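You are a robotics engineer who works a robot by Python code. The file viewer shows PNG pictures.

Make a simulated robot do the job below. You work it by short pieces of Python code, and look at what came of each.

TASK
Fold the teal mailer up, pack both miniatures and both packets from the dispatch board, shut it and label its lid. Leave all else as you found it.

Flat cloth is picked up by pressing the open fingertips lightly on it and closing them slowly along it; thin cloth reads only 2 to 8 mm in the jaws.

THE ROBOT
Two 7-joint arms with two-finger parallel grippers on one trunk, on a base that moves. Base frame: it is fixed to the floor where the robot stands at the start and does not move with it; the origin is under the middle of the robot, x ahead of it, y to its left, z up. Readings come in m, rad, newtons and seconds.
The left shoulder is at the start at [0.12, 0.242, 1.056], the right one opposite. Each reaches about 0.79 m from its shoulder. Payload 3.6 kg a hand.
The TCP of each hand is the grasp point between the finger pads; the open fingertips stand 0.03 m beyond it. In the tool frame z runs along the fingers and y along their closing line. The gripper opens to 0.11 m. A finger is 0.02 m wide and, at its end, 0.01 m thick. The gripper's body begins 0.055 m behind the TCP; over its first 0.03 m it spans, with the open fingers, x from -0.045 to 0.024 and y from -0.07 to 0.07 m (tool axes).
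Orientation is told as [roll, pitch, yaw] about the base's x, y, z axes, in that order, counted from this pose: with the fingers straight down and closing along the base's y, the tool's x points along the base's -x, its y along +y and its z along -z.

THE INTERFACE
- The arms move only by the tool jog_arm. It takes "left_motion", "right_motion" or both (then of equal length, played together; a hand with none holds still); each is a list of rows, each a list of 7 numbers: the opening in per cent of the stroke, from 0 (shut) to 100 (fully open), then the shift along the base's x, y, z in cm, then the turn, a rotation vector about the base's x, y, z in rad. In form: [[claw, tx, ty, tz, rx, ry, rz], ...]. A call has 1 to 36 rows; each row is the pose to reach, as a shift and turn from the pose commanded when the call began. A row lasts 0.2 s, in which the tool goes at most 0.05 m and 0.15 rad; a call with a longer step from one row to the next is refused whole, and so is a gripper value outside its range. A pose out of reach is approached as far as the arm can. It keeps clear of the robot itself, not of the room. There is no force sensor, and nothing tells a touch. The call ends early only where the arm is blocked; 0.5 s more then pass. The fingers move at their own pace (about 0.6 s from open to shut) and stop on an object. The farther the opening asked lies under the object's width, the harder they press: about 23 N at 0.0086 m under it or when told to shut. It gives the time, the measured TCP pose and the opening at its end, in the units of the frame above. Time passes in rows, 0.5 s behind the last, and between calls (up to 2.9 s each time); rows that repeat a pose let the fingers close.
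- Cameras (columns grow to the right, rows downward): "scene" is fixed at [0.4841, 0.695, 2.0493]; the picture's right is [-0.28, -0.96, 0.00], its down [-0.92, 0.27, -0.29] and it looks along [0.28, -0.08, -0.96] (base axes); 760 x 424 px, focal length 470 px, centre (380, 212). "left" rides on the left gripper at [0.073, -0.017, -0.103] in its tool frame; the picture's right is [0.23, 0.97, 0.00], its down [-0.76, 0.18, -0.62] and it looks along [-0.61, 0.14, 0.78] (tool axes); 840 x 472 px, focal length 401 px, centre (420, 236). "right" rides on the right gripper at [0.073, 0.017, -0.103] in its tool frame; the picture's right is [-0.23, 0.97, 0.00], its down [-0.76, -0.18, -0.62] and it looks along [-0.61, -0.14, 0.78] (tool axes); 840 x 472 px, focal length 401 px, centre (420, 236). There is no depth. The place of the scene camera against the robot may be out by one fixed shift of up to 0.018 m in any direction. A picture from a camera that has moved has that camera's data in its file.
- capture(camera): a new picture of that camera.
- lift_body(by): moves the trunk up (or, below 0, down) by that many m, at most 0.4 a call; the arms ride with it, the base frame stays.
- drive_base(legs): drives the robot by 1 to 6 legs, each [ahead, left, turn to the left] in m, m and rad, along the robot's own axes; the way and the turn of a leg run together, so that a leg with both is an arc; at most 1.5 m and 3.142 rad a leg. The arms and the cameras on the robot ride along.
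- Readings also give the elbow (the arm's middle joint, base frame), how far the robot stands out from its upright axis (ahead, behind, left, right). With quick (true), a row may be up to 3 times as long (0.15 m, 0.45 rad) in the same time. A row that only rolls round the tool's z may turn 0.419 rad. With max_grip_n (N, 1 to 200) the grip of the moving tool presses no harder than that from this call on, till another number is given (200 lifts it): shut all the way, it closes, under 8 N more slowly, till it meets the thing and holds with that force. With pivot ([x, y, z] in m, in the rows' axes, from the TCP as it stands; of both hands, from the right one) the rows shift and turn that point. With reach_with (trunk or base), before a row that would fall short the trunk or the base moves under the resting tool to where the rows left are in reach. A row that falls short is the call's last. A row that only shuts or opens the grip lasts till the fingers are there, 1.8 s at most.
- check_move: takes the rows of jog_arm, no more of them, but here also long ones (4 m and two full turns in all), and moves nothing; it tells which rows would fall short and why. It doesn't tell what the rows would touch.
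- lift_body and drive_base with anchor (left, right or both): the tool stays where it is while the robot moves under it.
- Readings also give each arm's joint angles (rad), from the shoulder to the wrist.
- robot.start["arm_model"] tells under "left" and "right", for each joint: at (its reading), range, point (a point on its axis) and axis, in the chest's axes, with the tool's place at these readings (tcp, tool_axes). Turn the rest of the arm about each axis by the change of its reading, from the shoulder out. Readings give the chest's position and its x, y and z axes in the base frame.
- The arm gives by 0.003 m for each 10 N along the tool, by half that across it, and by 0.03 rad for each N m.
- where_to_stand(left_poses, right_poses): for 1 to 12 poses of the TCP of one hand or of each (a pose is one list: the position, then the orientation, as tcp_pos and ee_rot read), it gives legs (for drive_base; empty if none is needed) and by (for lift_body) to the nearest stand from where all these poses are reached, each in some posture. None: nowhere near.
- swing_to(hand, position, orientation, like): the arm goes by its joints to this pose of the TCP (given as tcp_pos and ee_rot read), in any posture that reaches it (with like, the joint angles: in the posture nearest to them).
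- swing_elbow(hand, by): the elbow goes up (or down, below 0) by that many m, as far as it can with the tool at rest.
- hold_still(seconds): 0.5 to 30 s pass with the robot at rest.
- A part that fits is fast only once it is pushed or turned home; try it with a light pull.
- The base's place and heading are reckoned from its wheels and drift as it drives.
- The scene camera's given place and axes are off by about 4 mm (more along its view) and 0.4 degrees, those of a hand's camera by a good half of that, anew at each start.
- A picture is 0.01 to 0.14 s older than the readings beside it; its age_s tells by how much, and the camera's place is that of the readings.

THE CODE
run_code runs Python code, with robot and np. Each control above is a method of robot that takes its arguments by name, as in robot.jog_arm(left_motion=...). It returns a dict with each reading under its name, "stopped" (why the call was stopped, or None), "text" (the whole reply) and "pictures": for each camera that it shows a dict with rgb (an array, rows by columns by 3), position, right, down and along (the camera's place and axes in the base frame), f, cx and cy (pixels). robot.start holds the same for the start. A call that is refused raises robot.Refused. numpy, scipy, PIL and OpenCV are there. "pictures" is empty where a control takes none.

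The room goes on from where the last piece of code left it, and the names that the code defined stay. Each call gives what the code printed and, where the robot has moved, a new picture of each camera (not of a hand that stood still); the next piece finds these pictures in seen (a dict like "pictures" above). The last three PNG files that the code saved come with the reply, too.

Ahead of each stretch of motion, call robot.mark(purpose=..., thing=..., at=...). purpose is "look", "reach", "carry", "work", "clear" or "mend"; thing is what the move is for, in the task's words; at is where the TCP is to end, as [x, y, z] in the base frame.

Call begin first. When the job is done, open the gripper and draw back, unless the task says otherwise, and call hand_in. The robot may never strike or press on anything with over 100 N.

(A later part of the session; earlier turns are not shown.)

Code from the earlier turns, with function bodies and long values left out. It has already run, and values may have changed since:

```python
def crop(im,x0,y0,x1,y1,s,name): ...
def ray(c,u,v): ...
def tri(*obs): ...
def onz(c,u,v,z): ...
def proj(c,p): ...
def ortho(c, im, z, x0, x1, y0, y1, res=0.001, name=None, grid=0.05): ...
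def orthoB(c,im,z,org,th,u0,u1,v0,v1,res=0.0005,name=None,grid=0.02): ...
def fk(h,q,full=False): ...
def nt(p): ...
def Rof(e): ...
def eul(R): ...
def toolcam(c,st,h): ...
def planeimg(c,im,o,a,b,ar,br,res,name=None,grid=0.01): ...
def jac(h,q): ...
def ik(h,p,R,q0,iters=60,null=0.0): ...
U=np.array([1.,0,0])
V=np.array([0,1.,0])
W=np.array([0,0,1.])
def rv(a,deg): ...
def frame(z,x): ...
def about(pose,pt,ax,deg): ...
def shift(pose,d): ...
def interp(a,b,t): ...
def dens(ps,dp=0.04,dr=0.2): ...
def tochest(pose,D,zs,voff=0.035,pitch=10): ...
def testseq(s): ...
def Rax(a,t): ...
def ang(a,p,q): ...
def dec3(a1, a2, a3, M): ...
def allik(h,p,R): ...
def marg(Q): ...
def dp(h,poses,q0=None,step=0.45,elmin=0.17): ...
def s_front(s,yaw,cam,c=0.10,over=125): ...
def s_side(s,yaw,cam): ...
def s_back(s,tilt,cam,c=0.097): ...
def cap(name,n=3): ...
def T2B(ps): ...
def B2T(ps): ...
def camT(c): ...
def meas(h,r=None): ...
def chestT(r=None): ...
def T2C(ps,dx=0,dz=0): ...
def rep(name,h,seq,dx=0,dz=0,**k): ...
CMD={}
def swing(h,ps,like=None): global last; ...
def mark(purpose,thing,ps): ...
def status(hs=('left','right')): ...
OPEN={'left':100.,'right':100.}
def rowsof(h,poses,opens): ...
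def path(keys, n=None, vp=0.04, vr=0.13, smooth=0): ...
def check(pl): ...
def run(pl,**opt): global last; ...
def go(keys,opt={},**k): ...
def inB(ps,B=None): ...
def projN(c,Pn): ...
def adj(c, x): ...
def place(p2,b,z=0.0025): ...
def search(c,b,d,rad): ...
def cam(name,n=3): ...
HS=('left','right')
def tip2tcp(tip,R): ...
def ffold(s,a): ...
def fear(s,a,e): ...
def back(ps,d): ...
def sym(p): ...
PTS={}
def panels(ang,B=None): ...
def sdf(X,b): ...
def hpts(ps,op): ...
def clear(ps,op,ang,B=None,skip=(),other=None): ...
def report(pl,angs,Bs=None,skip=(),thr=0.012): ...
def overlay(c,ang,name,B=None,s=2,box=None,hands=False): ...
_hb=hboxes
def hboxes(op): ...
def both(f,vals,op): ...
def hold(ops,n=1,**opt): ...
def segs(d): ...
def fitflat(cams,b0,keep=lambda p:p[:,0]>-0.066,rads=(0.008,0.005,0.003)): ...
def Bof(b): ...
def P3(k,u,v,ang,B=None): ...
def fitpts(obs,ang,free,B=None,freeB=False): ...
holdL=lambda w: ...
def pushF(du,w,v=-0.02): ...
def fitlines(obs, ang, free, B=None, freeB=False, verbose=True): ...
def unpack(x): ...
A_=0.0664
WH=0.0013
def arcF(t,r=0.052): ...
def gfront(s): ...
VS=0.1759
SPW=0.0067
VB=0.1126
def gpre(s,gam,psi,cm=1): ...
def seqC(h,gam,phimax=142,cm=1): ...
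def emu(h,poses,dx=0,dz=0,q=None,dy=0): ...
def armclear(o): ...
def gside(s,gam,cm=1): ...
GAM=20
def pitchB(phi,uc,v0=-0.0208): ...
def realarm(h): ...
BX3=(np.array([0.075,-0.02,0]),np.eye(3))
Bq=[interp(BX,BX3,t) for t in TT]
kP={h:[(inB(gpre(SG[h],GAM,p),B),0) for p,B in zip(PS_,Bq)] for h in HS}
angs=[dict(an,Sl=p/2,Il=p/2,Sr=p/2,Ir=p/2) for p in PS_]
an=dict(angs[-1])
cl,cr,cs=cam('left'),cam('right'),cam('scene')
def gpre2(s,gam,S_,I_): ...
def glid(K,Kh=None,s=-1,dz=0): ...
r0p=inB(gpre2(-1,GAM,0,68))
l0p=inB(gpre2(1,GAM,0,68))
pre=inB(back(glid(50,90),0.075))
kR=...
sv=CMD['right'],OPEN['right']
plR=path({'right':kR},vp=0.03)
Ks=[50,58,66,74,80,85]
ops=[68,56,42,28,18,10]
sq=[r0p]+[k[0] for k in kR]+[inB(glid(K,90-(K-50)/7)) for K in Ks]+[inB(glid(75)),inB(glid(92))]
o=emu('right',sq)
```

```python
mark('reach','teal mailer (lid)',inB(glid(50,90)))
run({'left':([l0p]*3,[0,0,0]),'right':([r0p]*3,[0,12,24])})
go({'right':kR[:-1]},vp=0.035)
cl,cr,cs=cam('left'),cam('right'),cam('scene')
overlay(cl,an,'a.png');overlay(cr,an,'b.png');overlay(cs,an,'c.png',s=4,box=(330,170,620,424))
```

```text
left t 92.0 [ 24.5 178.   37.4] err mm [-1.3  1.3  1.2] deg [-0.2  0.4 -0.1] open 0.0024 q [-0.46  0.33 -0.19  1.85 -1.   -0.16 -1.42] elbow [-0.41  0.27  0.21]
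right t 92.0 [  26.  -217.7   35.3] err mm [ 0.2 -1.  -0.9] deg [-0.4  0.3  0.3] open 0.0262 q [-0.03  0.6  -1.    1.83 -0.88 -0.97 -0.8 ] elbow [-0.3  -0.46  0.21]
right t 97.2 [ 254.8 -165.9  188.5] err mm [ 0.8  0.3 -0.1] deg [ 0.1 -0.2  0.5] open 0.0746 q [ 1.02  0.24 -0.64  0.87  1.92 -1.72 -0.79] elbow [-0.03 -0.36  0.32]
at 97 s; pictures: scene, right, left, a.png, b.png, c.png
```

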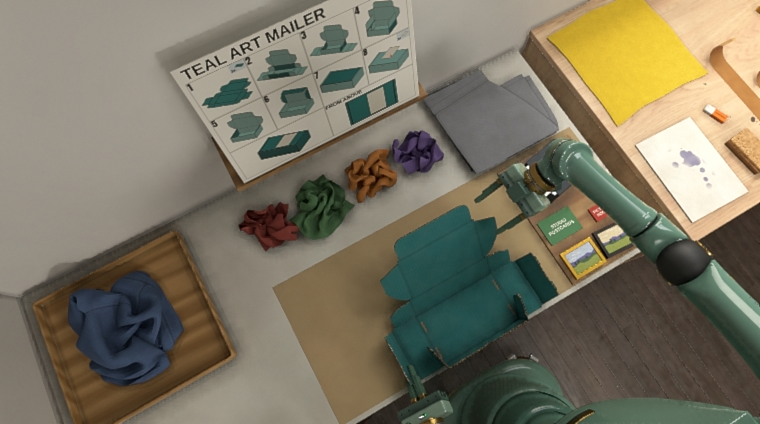

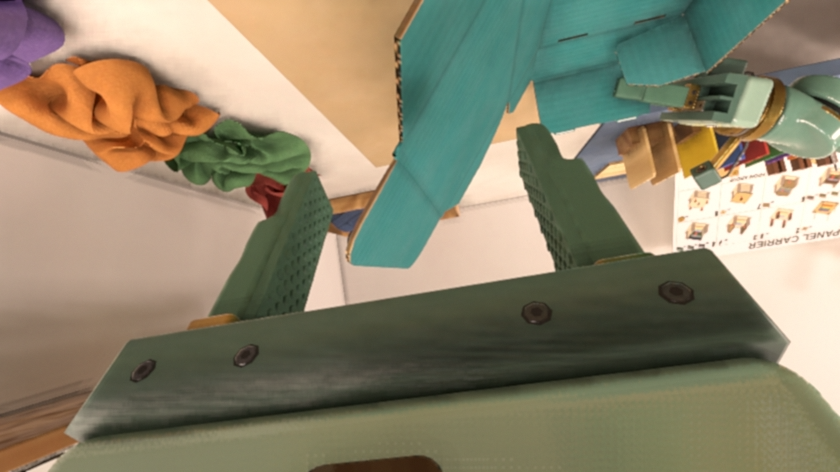

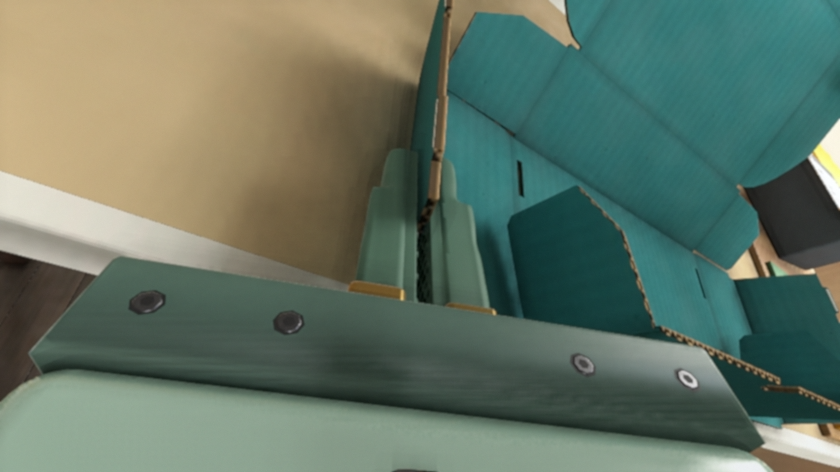

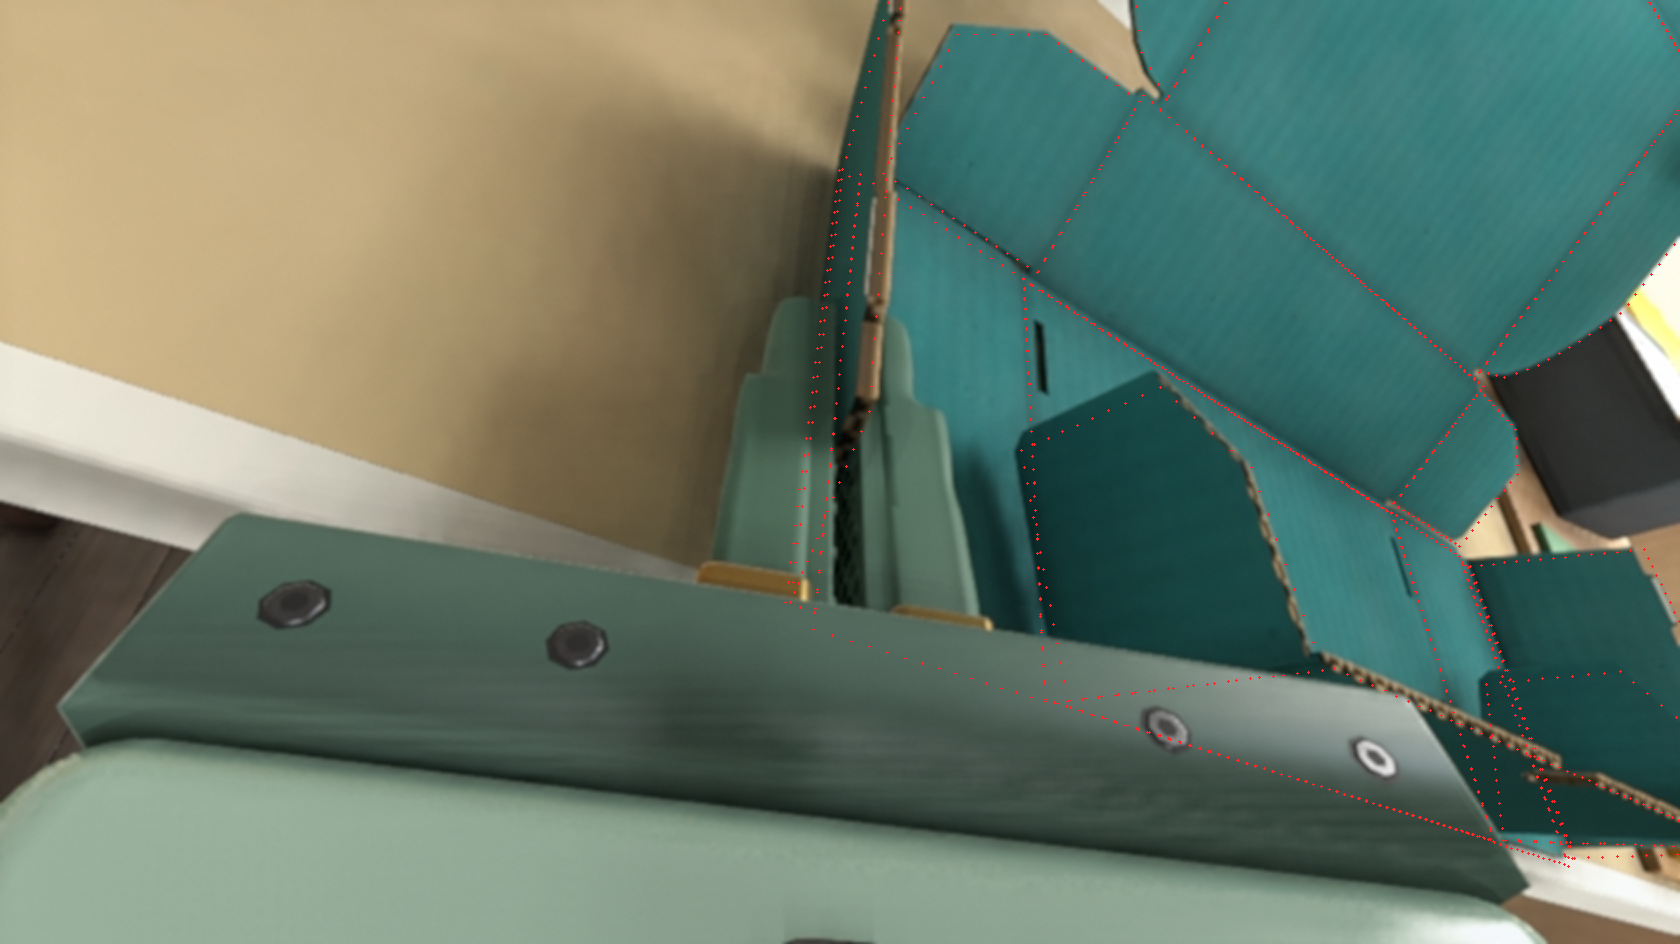

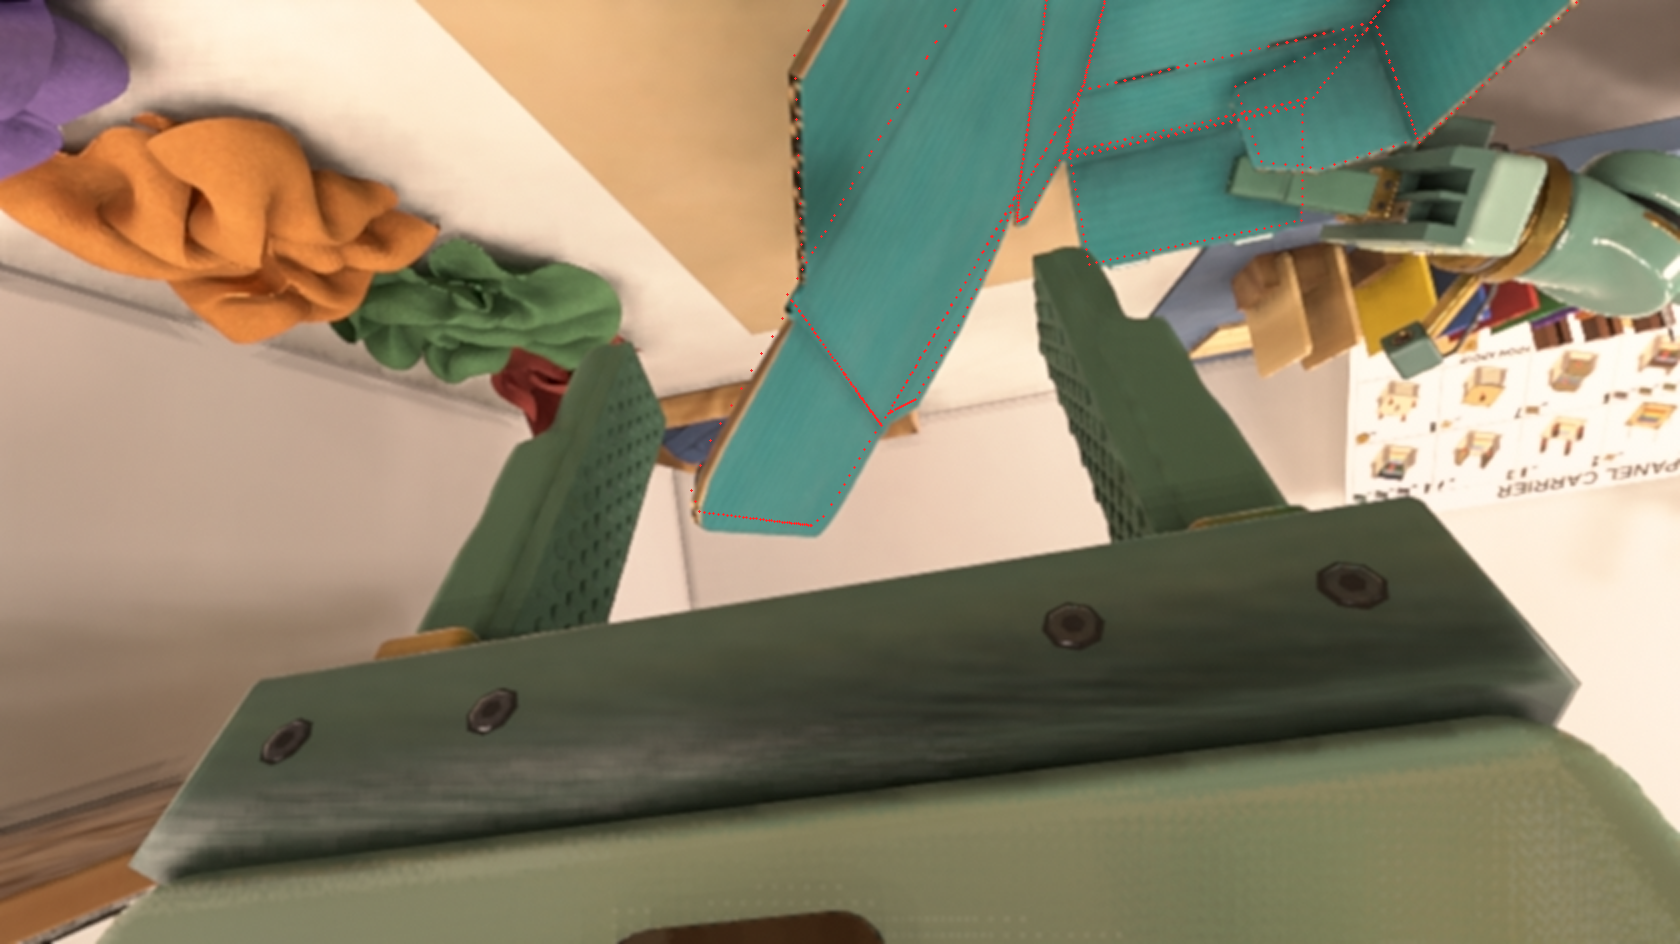

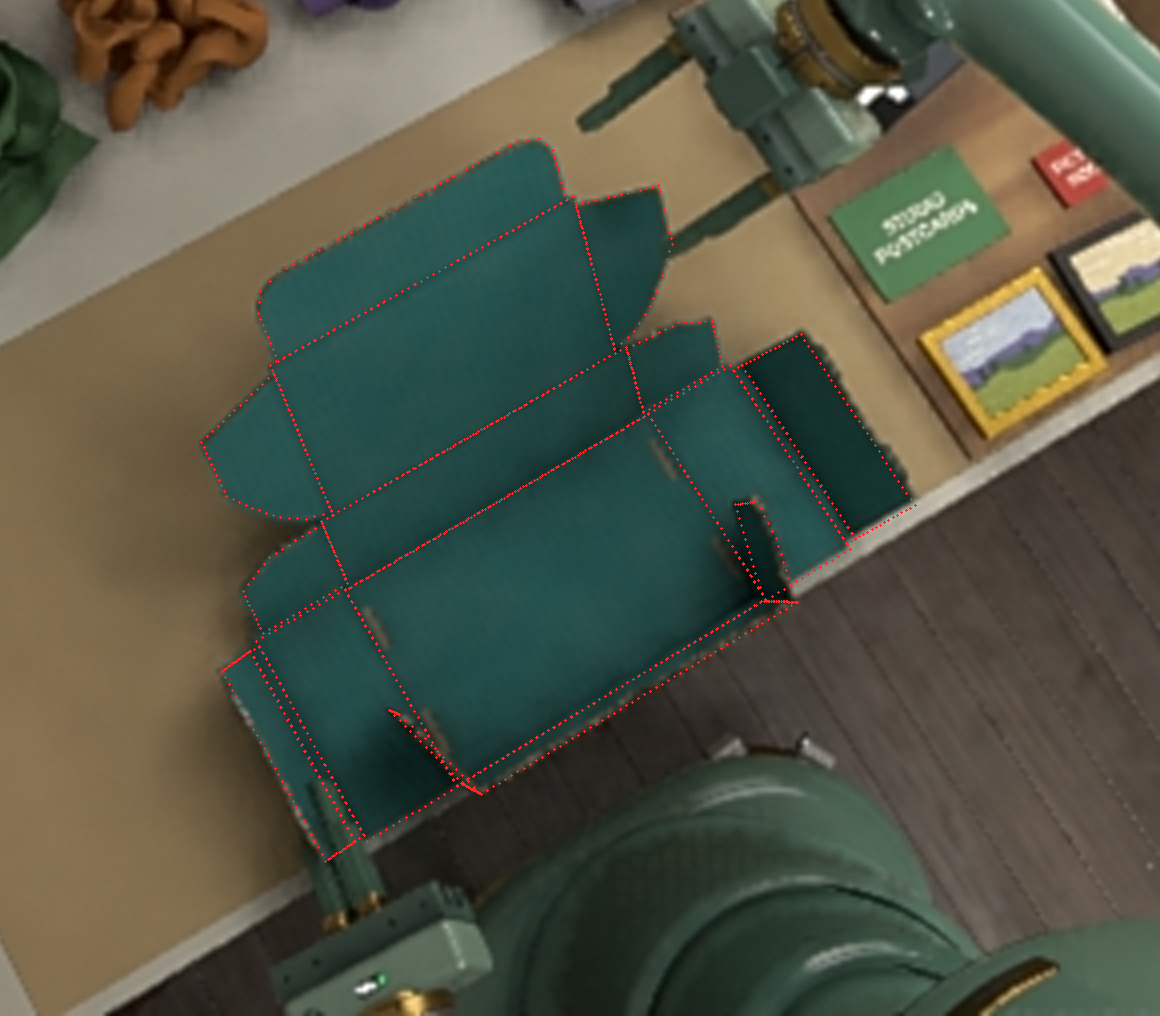

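```python
BX=(np.array([0.0763,-0.0195,0]),rv(W,0.3))
go({'right':[(inB(glid(50,90)),68)]},vp=0.025)
mark('work','teal mailer (lid and back wall)',inB(glid(84)))
Ks=np.linspace(50,84,11)[1:];ops=np.linspace(68,12,11)[1:]
run({'right':([inB(glid(K,90-(K-50)*6/34)) for K in Ks]+[inB(glid(84))]*2,list(ops)+[12,0])})
an['K']=84
cl,cr,cs=cam('left'),cam('right'),cam('scene')
overlay(cl,an,'a.png');overlay(cr,an,'b.png');overlay(cs,an,'c.png',s=4,box=(330,170,620,424))
```

```text
right t 98.5 [ 257.  -110.6  135.9] err mm [1.2 1.2 0.4] deg [ 0.3 -0.2  0.2] open 0.0746 q [ 1.03  0.06 -0.64  0.58  1.8  -1.54 -1.01] elbow [-0.02 -0.31  0.32]
right t 101.4 [ 163.  -112.   175.1] err mm [ 1.5  0.3 -0.5] deg [ 0.5 -0.  -0.1] open 0.003 q [ 0.79  0.33 -0.72  1.36  1.89 -1.66 -0.44] elbow [-0.07 -0.39  0.27]
at 101 s; pictures: scene, right, a.png, b.png, c.png
```

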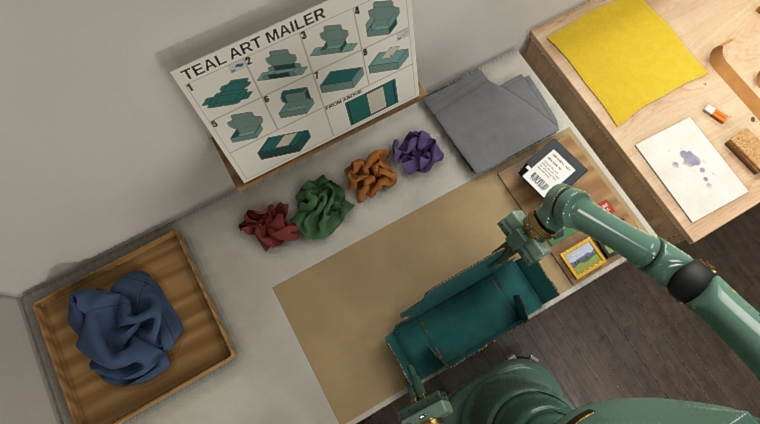

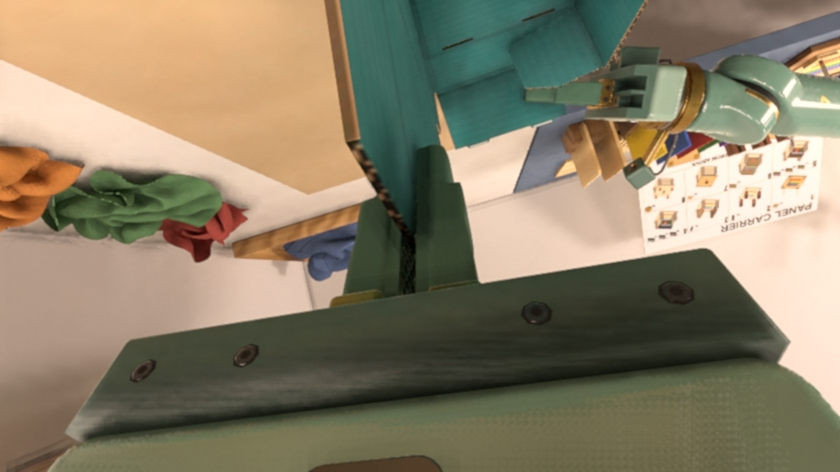

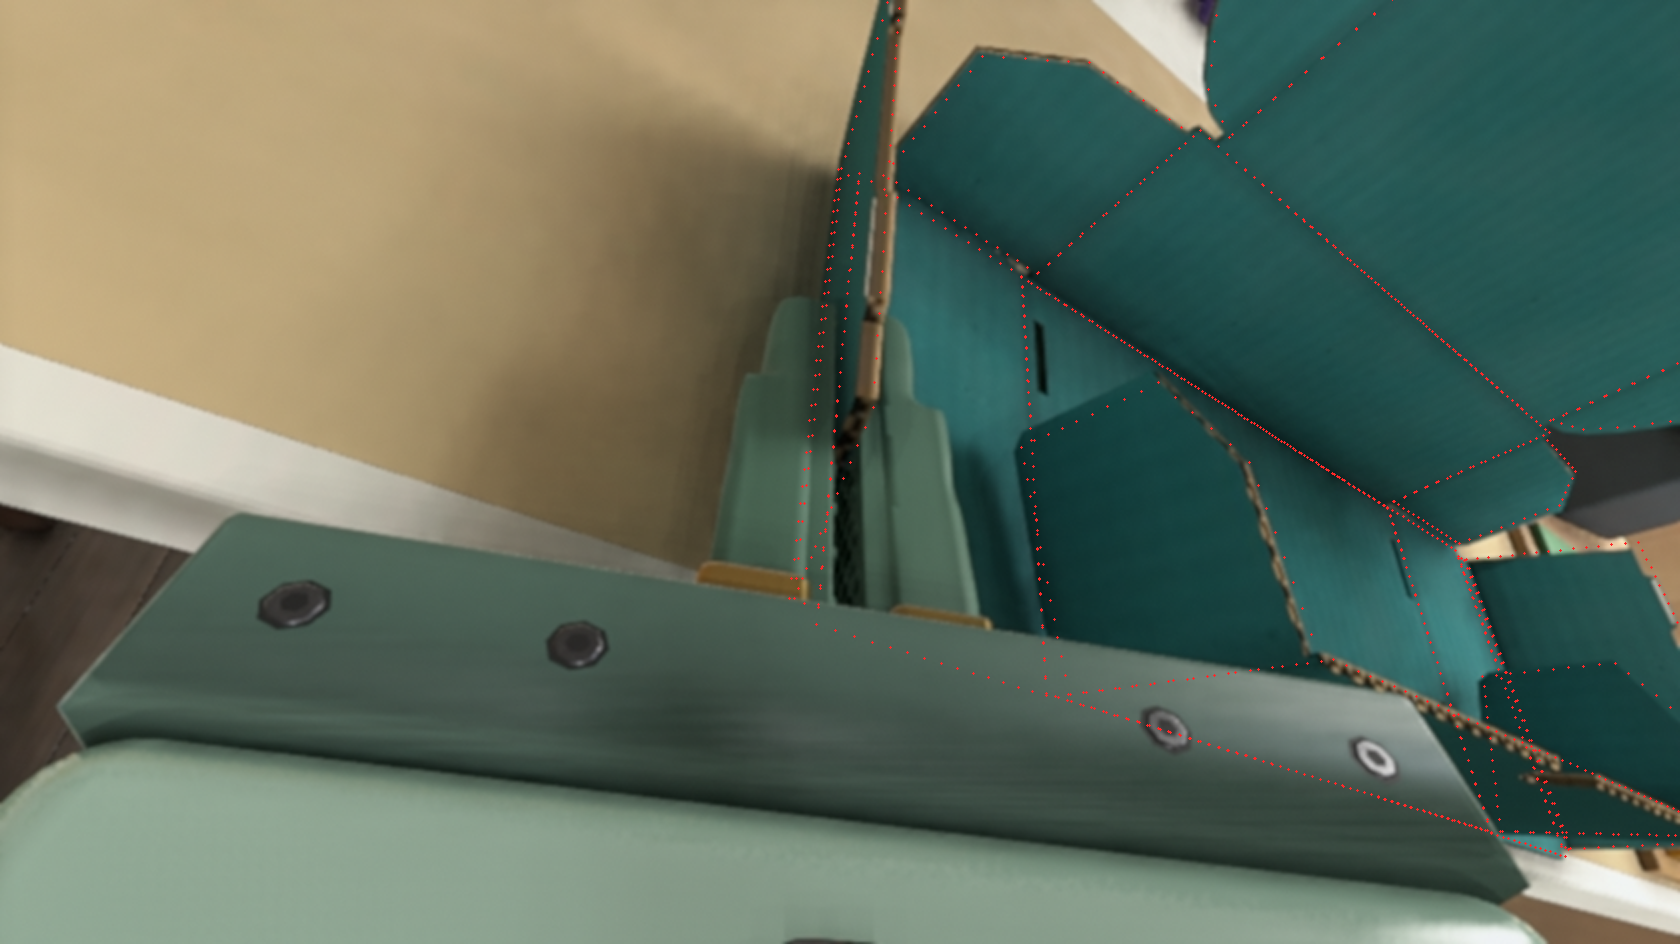

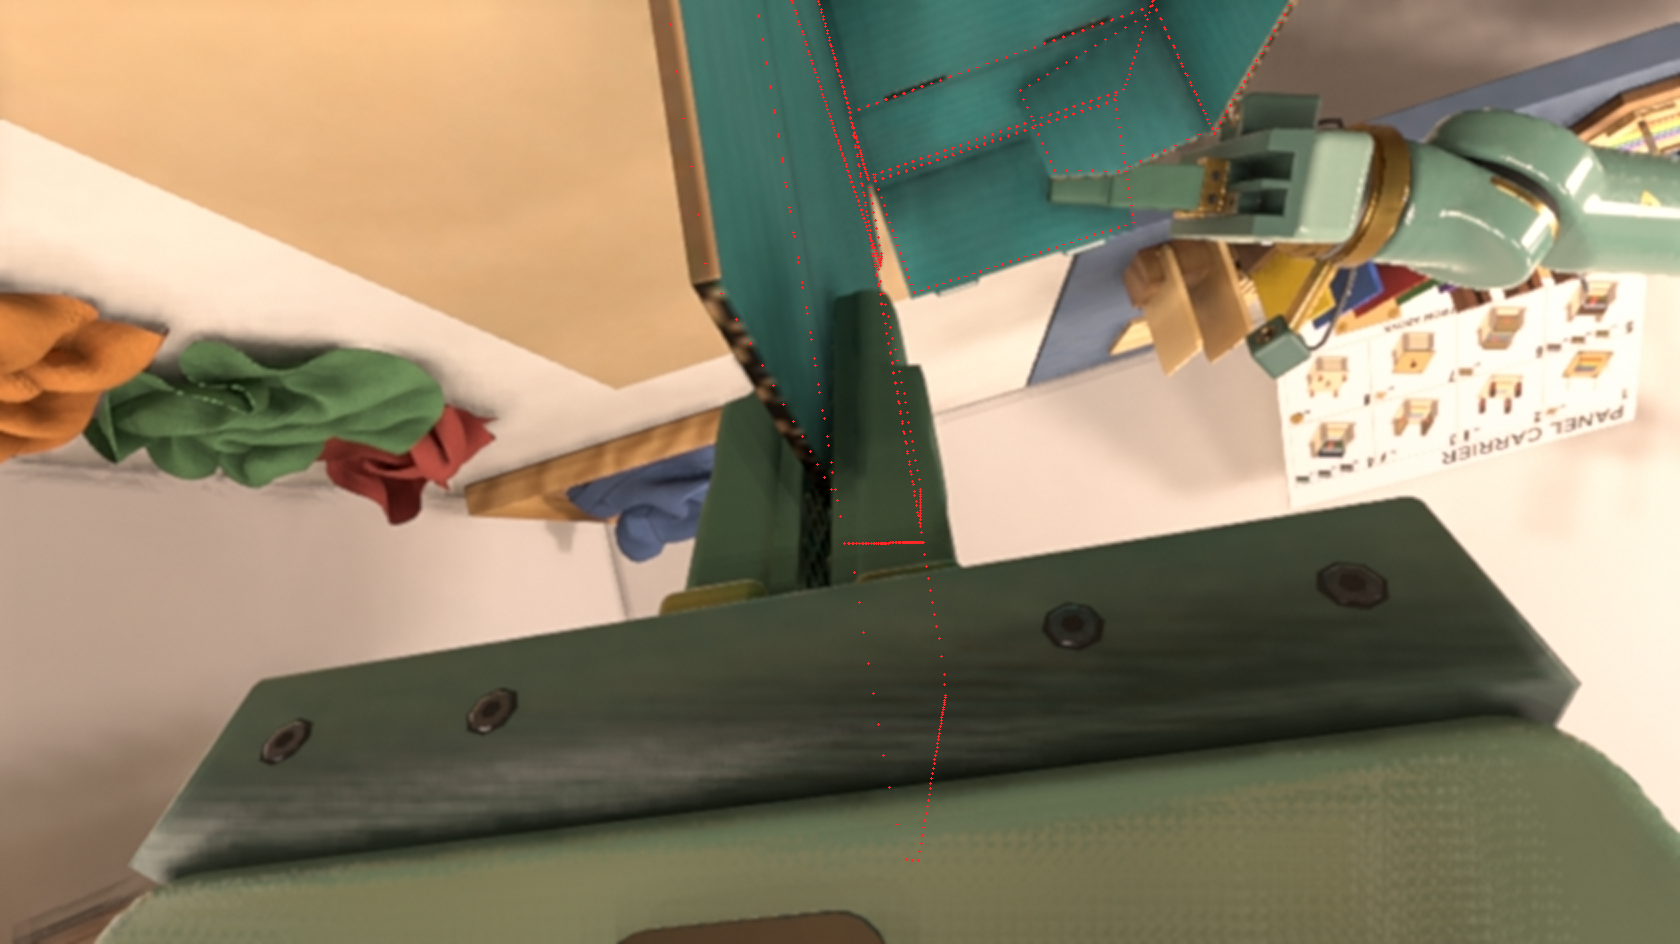

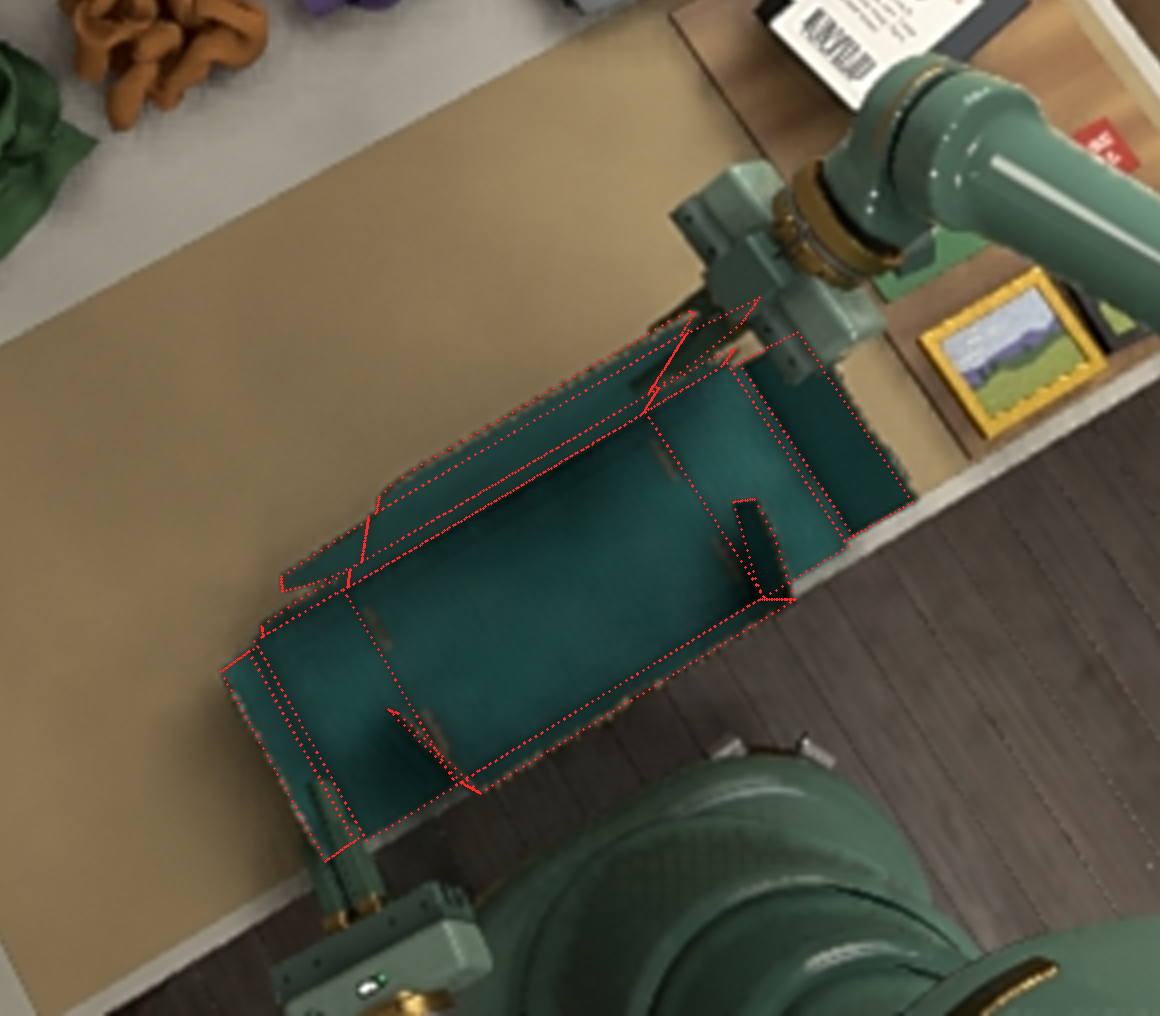

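```python
def hboxes(op):
    b=_hb(op);b['cam']=np.array([[.024,.10],[-.035,.035],[-.135,-.092]]);b['wrist']=np.array([[-.047,.047],[-.047,.047],[-.23,-.14]]);b['neck']=np.array([[-.036,.036],[-.036,.036],[-.14,-.11]]);return b
I0=(np.zeros(3),np.eye(3))
def touch(panel,uv,ang,R,op=0,side=-1,gap=0.0):
    # closed fingertips resting on a panel's outer (side=-1) or inner face, in box axes
    T=panels(ang,I0)[panel];p=T[0]+T[1]@np.array([uv[0]/1000,uv[1]/1000,WH]);n=side*T[1][:,2]
    X=PTS[panel]@T[1].T+T[0];hb=[b for k,b in hboxes(op).items() if k[:3] in('tip','fin')]
    for d in np.arange(0.05,0,-0.0005):
        ps=tip2tcp(p+n*d,R);Y=(X-ps[0])@R
        if min(sdf(Y,b).min() for b in hb)<0.0013: break
    return tip2tcp(p+n*(d+gap),R)
def Rsw(s,e):
    to=np.interp(e,[20,130],[33,0]);tb=np.interp(e,[10,130],[0,32])
    return rv(V,-tb)@rv(U,-s*to)@frame(-W,s*V)
def sweep(s,e,K,r=29,gap=0):
    n='l' if s>0 else 'r';return touch('EK'+n,(66.4+r,s*156),{'K':K,'EK'+n:e},Rsw(s,e),gap=gap)
s=1;ES=list(np.arange(0,159,13.2));sw=[inB(sweep(s,e,84)) for e in ES]
ret=[(140,36),(120,48),(104,60)];swr=[inB(sweep(s,e,84,r)) for e,r in ret]
report({'left':(sw+swr,[0]*(len(sw)+3))},[dict(an,EKl=e) for e in ES+[x[0] for x in ret]],thr=0.015)
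s0=inB(sweep(s,0,84,gap=0.01));l0p=CMD['left']
kL=[(back(l0p,0.052),24),((np.array([0.0,0.225,0.10]),interp(l0p,s0,0.35)[1]),16),((np.array([0.11,0.20,0.125]),interp(l0p,s0,0.85)[1]),6),(back(s0,0.05),0),(s0,0)]
sv=OPEN['left'];OPEN['left']=24;plL=path({'left':kL},vp=0.03);OPEN['left']=sv
report(plL,an,thr=0.015)
def Rst(s,tau): return rv(U,-s*tau)@frame(-W,-U)
U0=-0.005
def xz(s,x,z): return np.array([U0,s*(VB-x/1000),WH+z/1000])
def pinchI(s,beta,I_,d=24):
    b=np.radians(beta);a=np.radians(beta+I_);x=-70*np.cos(b)-d*np.cos(a);z=70*np.sin(b)+d*np.sin(a)
    return tip2tcp(xz(s,x,z),Rst(s,90-(beta+I_)))
def strad(s,xO,zO,tau,op):
    t=np.radians(tau);return (tip2tcp(xz(s,xO+op/2*np.cos(t),zO+op/2*np.sin(t)),Rst(s,tau)),op/1.1)
def raiseO(s,beta,tau,eng,op):
    b=np.radians(beta);t=np.radians(tau)
    if beta<=90-tau: x=-70*np.cos(b)+eng*np.sin(t)-1.3*np.cos(t);z=70*np.sin(b)-eng*np.cos(t)-1.3*np.sin(t)
    else: x=-(70-eng)*np.cos(b)-1.3*np.sin(b);z=(70-eng)*np.sin(b)-1.3*np.cos(b)
    return strad(s,x,z,tau,op)
def rollI(s,I_,zO,d=42,xO=-1.3):
    a=np.radians(90+I_);x=-d*np.cos(a)-1.3*np.sin(a);z=70+d*np.sin(a)-1.3*np.cos(a)
    return strad(s,xO,zO,np.degrees(np.arctan2(z-zO,x-xO)),np.hypot(x-xO,z-zO))
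a1=dict(an,EKl=86)
lift=[(0,68),(15,62),(30,56),(48,50),(65,45),(32,66)]
report({'left':([inB(pinchI(s,*x)) for x in lift],[2]*6)},[dict(a1,Ol=x[0],Il=x[1],EFl=74 if x[0]<40 else 86) for x in lift],skip=('Il',),thr=0.02)
rs=[(30,35),(45,35),(60,37),(75,40),(90,43)];rr=[raiseO(s,b_,t,20,85) for b_,t in rs]
report({'left':([inB(x[0]) for x in rr],[x[1] for x in rr])},[dict(a1,Ol=x[0],EFl=88,K=88) for x in rs],thr=0.02)
ro=[(68,50),(90,44),(120,35),(150,30),(170,28)];r2=[rollI(s,*x) for x in ro];print([round(x[1]*1.1) for x in r2])
report({'left':([inB(x[0]) for x in r2],[x[1] for x in r2])},[dict(a1,Ol=90,Il=x[0],EFl=90,EKl=90,K=88) for x in ro],thr=0.02)
sq=[k[0] for k in kL]+sw[2::2]+swr+[inB(back(pinchI(s,0,68),0.05))]+[inB(pinchI(s,*x)) for x in lift[::2]]+[inB(x[0]) for x in rr[::2]+r2]
check({'left':(sq,[30]*len(sq))});print(armclear(emu('left',[CMD['left']]+sq)))
```

```text
left 16 {'EKl': (-0.1, 'tip-', 6), 'Dl': (3.5, 'body', 4), 'Il': (13.5, 'fin-', 1), 'EFl': (8.4, 'body', 10), 'F': (6.4, 'body', 10)}
left 21 {'Il': (2.1, 'tip+', 4), 'table': (13.8, 'tip-', 0), 'EKl': (8.2, 'fin-', 20), 'Dl': (5.1, 'block', 20)}
left 6 {'table': (19.4, 'tip+', 0)}
left 5 {'Ol': (0.2, 'tip+', 2), 'Sl': (-0.2, 'tip+', 0), 'Il': (0.8, 'tip+', 0), 'table': (13.4, 'tip+', 0), 'EFl': (0.6, 'tip+', 4), 'EKl': (1.2, 'tip+', 4)}
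[54, 51, 41, 24, 10]
left 5 {'EFl': (2.8, 'tip+', 2), 'EKl': (2.8, 'tip+', 2), 'Ol': (0.3, 'tip+', 3), 'Sl': (3.4, 'fin+', 4), 'Il': (0.3, 'tip-', 4)}
left hand would fall short: row 17, 19, 24 (row 17: the arm would meet the robot's body; short by 0.021 m and 2.775 rad; another posture of the arm reaches the last pose; with reach_with the robot looks for a place from which the rows are in reach)
{'racks': (0.088, 77), 'blue': (0.166, 0), 'disp': (0.411, 88), 'board': (0.362, 48), 'table': (0.145, 0)}
at 101 s; pictures: scene
```

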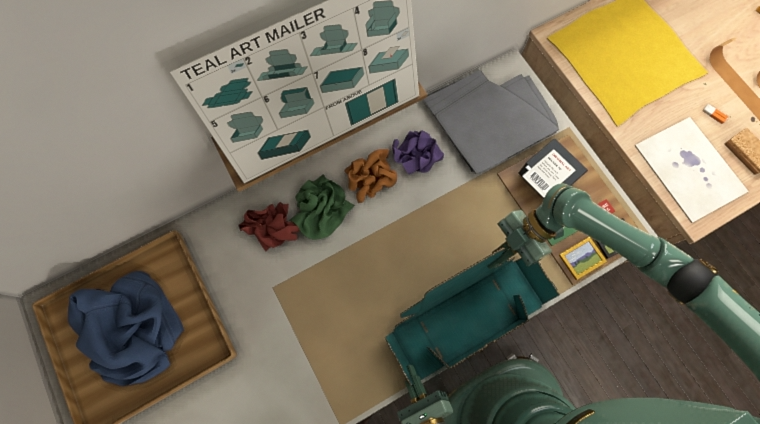

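```python
import inspect
from PIL import Image
for nm in ['scene','left','right']:
    c=cam(nm) if False else None
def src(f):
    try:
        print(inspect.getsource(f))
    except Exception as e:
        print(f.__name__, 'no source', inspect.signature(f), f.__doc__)
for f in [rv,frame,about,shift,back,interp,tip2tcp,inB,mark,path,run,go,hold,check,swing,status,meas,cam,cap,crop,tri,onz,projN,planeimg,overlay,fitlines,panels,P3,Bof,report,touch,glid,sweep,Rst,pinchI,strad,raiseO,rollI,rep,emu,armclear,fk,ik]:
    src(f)
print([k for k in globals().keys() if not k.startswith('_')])
```

```text
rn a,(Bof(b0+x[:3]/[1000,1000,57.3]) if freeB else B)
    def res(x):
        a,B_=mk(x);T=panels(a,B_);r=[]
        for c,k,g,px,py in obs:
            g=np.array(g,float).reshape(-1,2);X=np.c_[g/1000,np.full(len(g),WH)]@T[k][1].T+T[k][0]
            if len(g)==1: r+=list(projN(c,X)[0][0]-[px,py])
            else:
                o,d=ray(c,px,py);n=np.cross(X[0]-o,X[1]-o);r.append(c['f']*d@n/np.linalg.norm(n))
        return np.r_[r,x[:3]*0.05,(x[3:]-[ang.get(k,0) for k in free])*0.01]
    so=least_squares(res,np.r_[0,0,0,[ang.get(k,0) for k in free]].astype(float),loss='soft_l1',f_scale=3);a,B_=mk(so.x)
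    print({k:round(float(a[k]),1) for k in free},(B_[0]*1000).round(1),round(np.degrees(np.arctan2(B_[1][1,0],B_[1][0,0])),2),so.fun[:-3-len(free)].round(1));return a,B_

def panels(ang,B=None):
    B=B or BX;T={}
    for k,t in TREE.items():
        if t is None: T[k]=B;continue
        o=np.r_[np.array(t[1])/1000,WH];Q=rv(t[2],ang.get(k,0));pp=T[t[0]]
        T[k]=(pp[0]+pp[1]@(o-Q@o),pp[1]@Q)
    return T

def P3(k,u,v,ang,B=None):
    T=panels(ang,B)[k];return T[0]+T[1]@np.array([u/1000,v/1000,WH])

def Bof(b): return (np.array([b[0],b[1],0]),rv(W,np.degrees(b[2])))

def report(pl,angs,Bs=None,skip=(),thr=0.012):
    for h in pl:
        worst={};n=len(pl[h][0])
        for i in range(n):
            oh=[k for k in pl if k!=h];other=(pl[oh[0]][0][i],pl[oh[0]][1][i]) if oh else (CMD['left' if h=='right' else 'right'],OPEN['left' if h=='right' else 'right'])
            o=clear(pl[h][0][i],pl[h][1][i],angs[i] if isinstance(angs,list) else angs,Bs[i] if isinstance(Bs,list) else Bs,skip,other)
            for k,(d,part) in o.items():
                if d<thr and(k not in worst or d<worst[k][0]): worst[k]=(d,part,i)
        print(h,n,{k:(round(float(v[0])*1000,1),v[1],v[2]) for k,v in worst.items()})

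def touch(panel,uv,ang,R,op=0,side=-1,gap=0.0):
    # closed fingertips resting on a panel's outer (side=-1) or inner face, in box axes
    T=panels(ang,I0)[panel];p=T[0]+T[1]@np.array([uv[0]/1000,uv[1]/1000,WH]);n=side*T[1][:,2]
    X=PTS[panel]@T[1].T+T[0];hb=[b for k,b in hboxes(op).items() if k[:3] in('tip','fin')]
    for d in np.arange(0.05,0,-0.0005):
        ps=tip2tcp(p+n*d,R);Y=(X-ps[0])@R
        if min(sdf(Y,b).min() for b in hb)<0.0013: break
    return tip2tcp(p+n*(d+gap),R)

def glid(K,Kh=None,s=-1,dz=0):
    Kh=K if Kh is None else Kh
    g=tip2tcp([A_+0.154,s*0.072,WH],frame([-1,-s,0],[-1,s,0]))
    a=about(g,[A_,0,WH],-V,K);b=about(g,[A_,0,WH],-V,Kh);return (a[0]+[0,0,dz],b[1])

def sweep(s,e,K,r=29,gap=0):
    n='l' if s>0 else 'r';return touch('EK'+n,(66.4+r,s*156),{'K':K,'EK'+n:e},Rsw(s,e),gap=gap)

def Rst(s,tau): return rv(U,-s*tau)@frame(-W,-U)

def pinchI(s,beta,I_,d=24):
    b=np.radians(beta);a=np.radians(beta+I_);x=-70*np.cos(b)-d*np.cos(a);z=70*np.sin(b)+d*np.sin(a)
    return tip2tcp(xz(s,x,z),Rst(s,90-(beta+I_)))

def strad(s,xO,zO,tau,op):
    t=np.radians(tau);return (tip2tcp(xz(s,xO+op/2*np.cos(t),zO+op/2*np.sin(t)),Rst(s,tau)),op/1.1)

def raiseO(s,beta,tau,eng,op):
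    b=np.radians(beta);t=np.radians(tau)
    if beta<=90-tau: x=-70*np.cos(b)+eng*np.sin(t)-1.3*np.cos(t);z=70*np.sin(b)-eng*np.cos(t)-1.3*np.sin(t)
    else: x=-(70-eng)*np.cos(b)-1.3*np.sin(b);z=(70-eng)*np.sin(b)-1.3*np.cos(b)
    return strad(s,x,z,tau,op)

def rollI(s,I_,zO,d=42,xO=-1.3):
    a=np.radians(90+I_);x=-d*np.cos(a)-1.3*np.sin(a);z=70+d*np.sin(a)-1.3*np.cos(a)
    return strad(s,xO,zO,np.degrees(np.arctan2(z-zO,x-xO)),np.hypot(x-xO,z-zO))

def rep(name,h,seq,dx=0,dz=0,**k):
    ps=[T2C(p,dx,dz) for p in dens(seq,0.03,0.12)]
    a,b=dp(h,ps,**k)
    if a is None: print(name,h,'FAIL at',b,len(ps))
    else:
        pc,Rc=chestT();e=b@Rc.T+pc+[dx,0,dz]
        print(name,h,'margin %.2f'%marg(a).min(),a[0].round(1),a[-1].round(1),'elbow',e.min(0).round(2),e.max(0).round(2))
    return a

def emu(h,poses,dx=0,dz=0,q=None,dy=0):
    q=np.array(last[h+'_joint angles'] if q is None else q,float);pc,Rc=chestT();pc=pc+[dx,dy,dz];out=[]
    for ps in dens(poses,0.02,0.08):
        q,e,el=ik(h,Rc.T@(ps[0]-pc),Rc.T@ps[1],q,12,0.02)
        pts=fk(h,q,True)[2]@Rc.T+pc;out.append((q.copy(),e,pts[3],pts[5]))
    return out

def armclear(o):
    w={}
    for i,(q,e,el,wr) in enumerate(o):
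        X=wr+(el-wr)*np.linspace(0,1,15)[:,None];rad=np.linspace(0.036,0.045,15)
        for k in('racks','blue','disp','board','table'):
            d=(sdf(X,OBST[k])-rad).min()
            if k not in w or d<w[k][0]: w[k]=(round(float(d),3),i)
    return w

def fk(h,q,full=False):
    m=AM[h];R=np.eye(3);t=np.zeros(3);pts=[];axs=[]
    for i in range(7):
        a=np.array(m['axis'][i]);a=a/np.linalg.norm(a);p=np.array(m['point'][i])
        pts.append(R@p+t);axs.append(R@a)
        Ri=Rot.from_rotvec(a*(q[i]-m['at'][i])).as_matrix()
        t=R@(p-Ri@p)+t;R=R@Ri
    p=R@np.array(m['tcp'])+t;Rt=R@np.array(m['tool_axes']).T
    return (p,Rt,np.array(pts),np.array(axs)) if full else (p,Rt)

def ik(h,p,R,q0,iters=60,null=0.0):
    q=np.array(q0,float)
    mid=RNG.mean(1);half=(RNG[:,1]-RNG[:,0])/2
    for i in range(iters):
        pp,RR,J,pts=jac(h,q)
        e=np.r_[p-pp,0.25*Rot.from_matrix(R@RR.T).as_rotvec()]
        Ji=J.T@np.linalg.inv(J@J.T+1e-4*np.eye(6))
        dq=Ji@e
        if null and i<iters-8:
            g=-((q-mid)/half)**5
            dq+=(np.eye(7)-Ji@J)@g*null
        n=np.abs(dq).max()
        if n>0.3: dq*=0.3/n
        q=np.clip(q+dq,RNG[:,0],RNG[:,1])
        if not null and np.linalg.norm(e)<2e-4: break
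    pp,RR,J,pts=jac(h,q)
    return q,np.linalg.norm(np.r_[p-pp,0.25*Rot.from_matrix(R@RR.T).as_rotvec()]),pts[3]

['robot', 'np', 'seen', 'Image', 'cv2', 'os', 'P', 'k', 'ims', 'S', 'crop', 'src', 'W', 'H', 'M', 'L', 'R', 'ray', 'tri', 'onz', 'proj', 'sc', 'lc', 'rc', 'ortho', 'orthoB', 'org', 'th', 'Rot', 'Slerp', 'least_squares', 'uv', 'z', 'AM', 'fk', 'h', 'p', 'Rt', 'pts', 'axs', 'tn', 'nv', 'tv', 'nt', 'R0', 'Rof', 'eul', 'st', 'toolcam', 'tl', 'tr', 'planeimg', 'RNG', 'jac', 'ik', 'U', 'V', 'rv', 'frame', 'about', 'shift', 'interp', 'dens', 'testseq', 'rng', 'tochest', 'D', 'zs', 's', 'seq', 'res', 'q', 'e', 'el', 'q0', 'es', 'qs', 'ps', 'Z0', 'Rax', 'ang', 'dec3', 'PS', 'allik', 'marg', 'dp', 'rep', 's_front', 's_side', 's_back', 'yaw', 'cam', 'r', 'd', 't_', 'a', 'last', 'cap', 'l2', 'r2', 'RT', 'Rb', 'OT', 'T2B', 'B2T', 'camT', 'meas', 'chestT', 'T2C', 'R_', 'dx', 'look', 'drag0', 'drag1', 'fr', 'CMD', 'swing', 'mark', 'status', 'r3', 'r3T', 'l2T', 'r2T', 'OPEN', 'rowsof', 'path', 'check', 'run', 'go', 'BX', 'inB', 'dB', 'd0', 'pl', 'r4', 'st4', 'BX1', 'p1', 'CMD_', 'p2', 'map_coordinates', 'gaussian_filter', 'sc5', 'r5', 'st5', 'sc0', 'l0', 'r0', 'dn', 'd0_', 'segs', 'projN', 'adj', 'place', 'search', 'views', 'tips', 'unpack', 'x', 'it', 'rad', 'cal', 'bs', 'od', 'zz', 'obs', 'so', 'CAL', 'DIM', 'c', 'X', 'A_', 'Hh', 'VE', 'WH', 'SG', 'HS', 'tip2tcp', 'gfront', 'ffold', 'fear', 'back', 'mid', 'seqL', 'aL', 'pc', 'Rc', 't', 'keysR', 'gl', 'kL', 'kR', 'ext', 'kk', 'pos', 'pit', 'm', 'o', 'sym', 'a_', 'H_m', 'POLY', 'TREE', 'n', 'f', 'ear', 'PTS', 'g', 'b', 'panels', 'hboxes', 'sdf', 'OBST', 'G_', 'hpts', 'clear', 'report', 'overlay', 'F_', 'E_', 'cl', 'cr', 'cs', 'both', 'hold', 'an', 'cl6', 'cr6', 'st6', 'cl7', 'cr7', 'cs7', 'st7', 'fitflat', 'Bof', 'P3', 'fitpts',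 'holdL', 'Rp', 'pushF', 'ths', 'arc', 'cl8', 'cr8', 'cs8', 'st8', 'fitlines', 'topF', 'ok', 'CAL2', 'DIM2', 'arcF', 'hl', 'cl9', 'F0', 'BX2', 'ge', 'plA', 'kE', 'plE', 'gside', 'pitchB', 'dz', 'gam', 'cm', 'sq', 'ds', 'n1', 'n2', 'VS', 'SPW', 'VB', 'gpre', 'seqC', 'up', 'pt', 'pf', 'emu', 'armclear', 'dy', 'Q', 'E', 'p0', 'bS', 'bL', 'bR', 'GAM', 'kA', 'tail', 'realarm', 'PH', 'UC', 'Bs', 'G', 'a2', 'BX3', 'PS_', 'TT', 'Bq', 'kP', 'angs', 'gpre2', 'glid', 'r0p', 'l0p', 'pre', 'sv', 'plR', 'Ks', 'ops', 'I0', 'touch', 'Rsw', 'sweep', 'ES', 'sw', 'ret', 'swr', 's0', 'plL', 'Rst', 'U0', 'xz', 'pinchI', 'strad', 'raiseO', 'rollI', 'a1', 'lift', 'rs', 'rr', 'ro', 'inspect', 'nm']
at 101 s; pictures: none, as the robot has not moved
```

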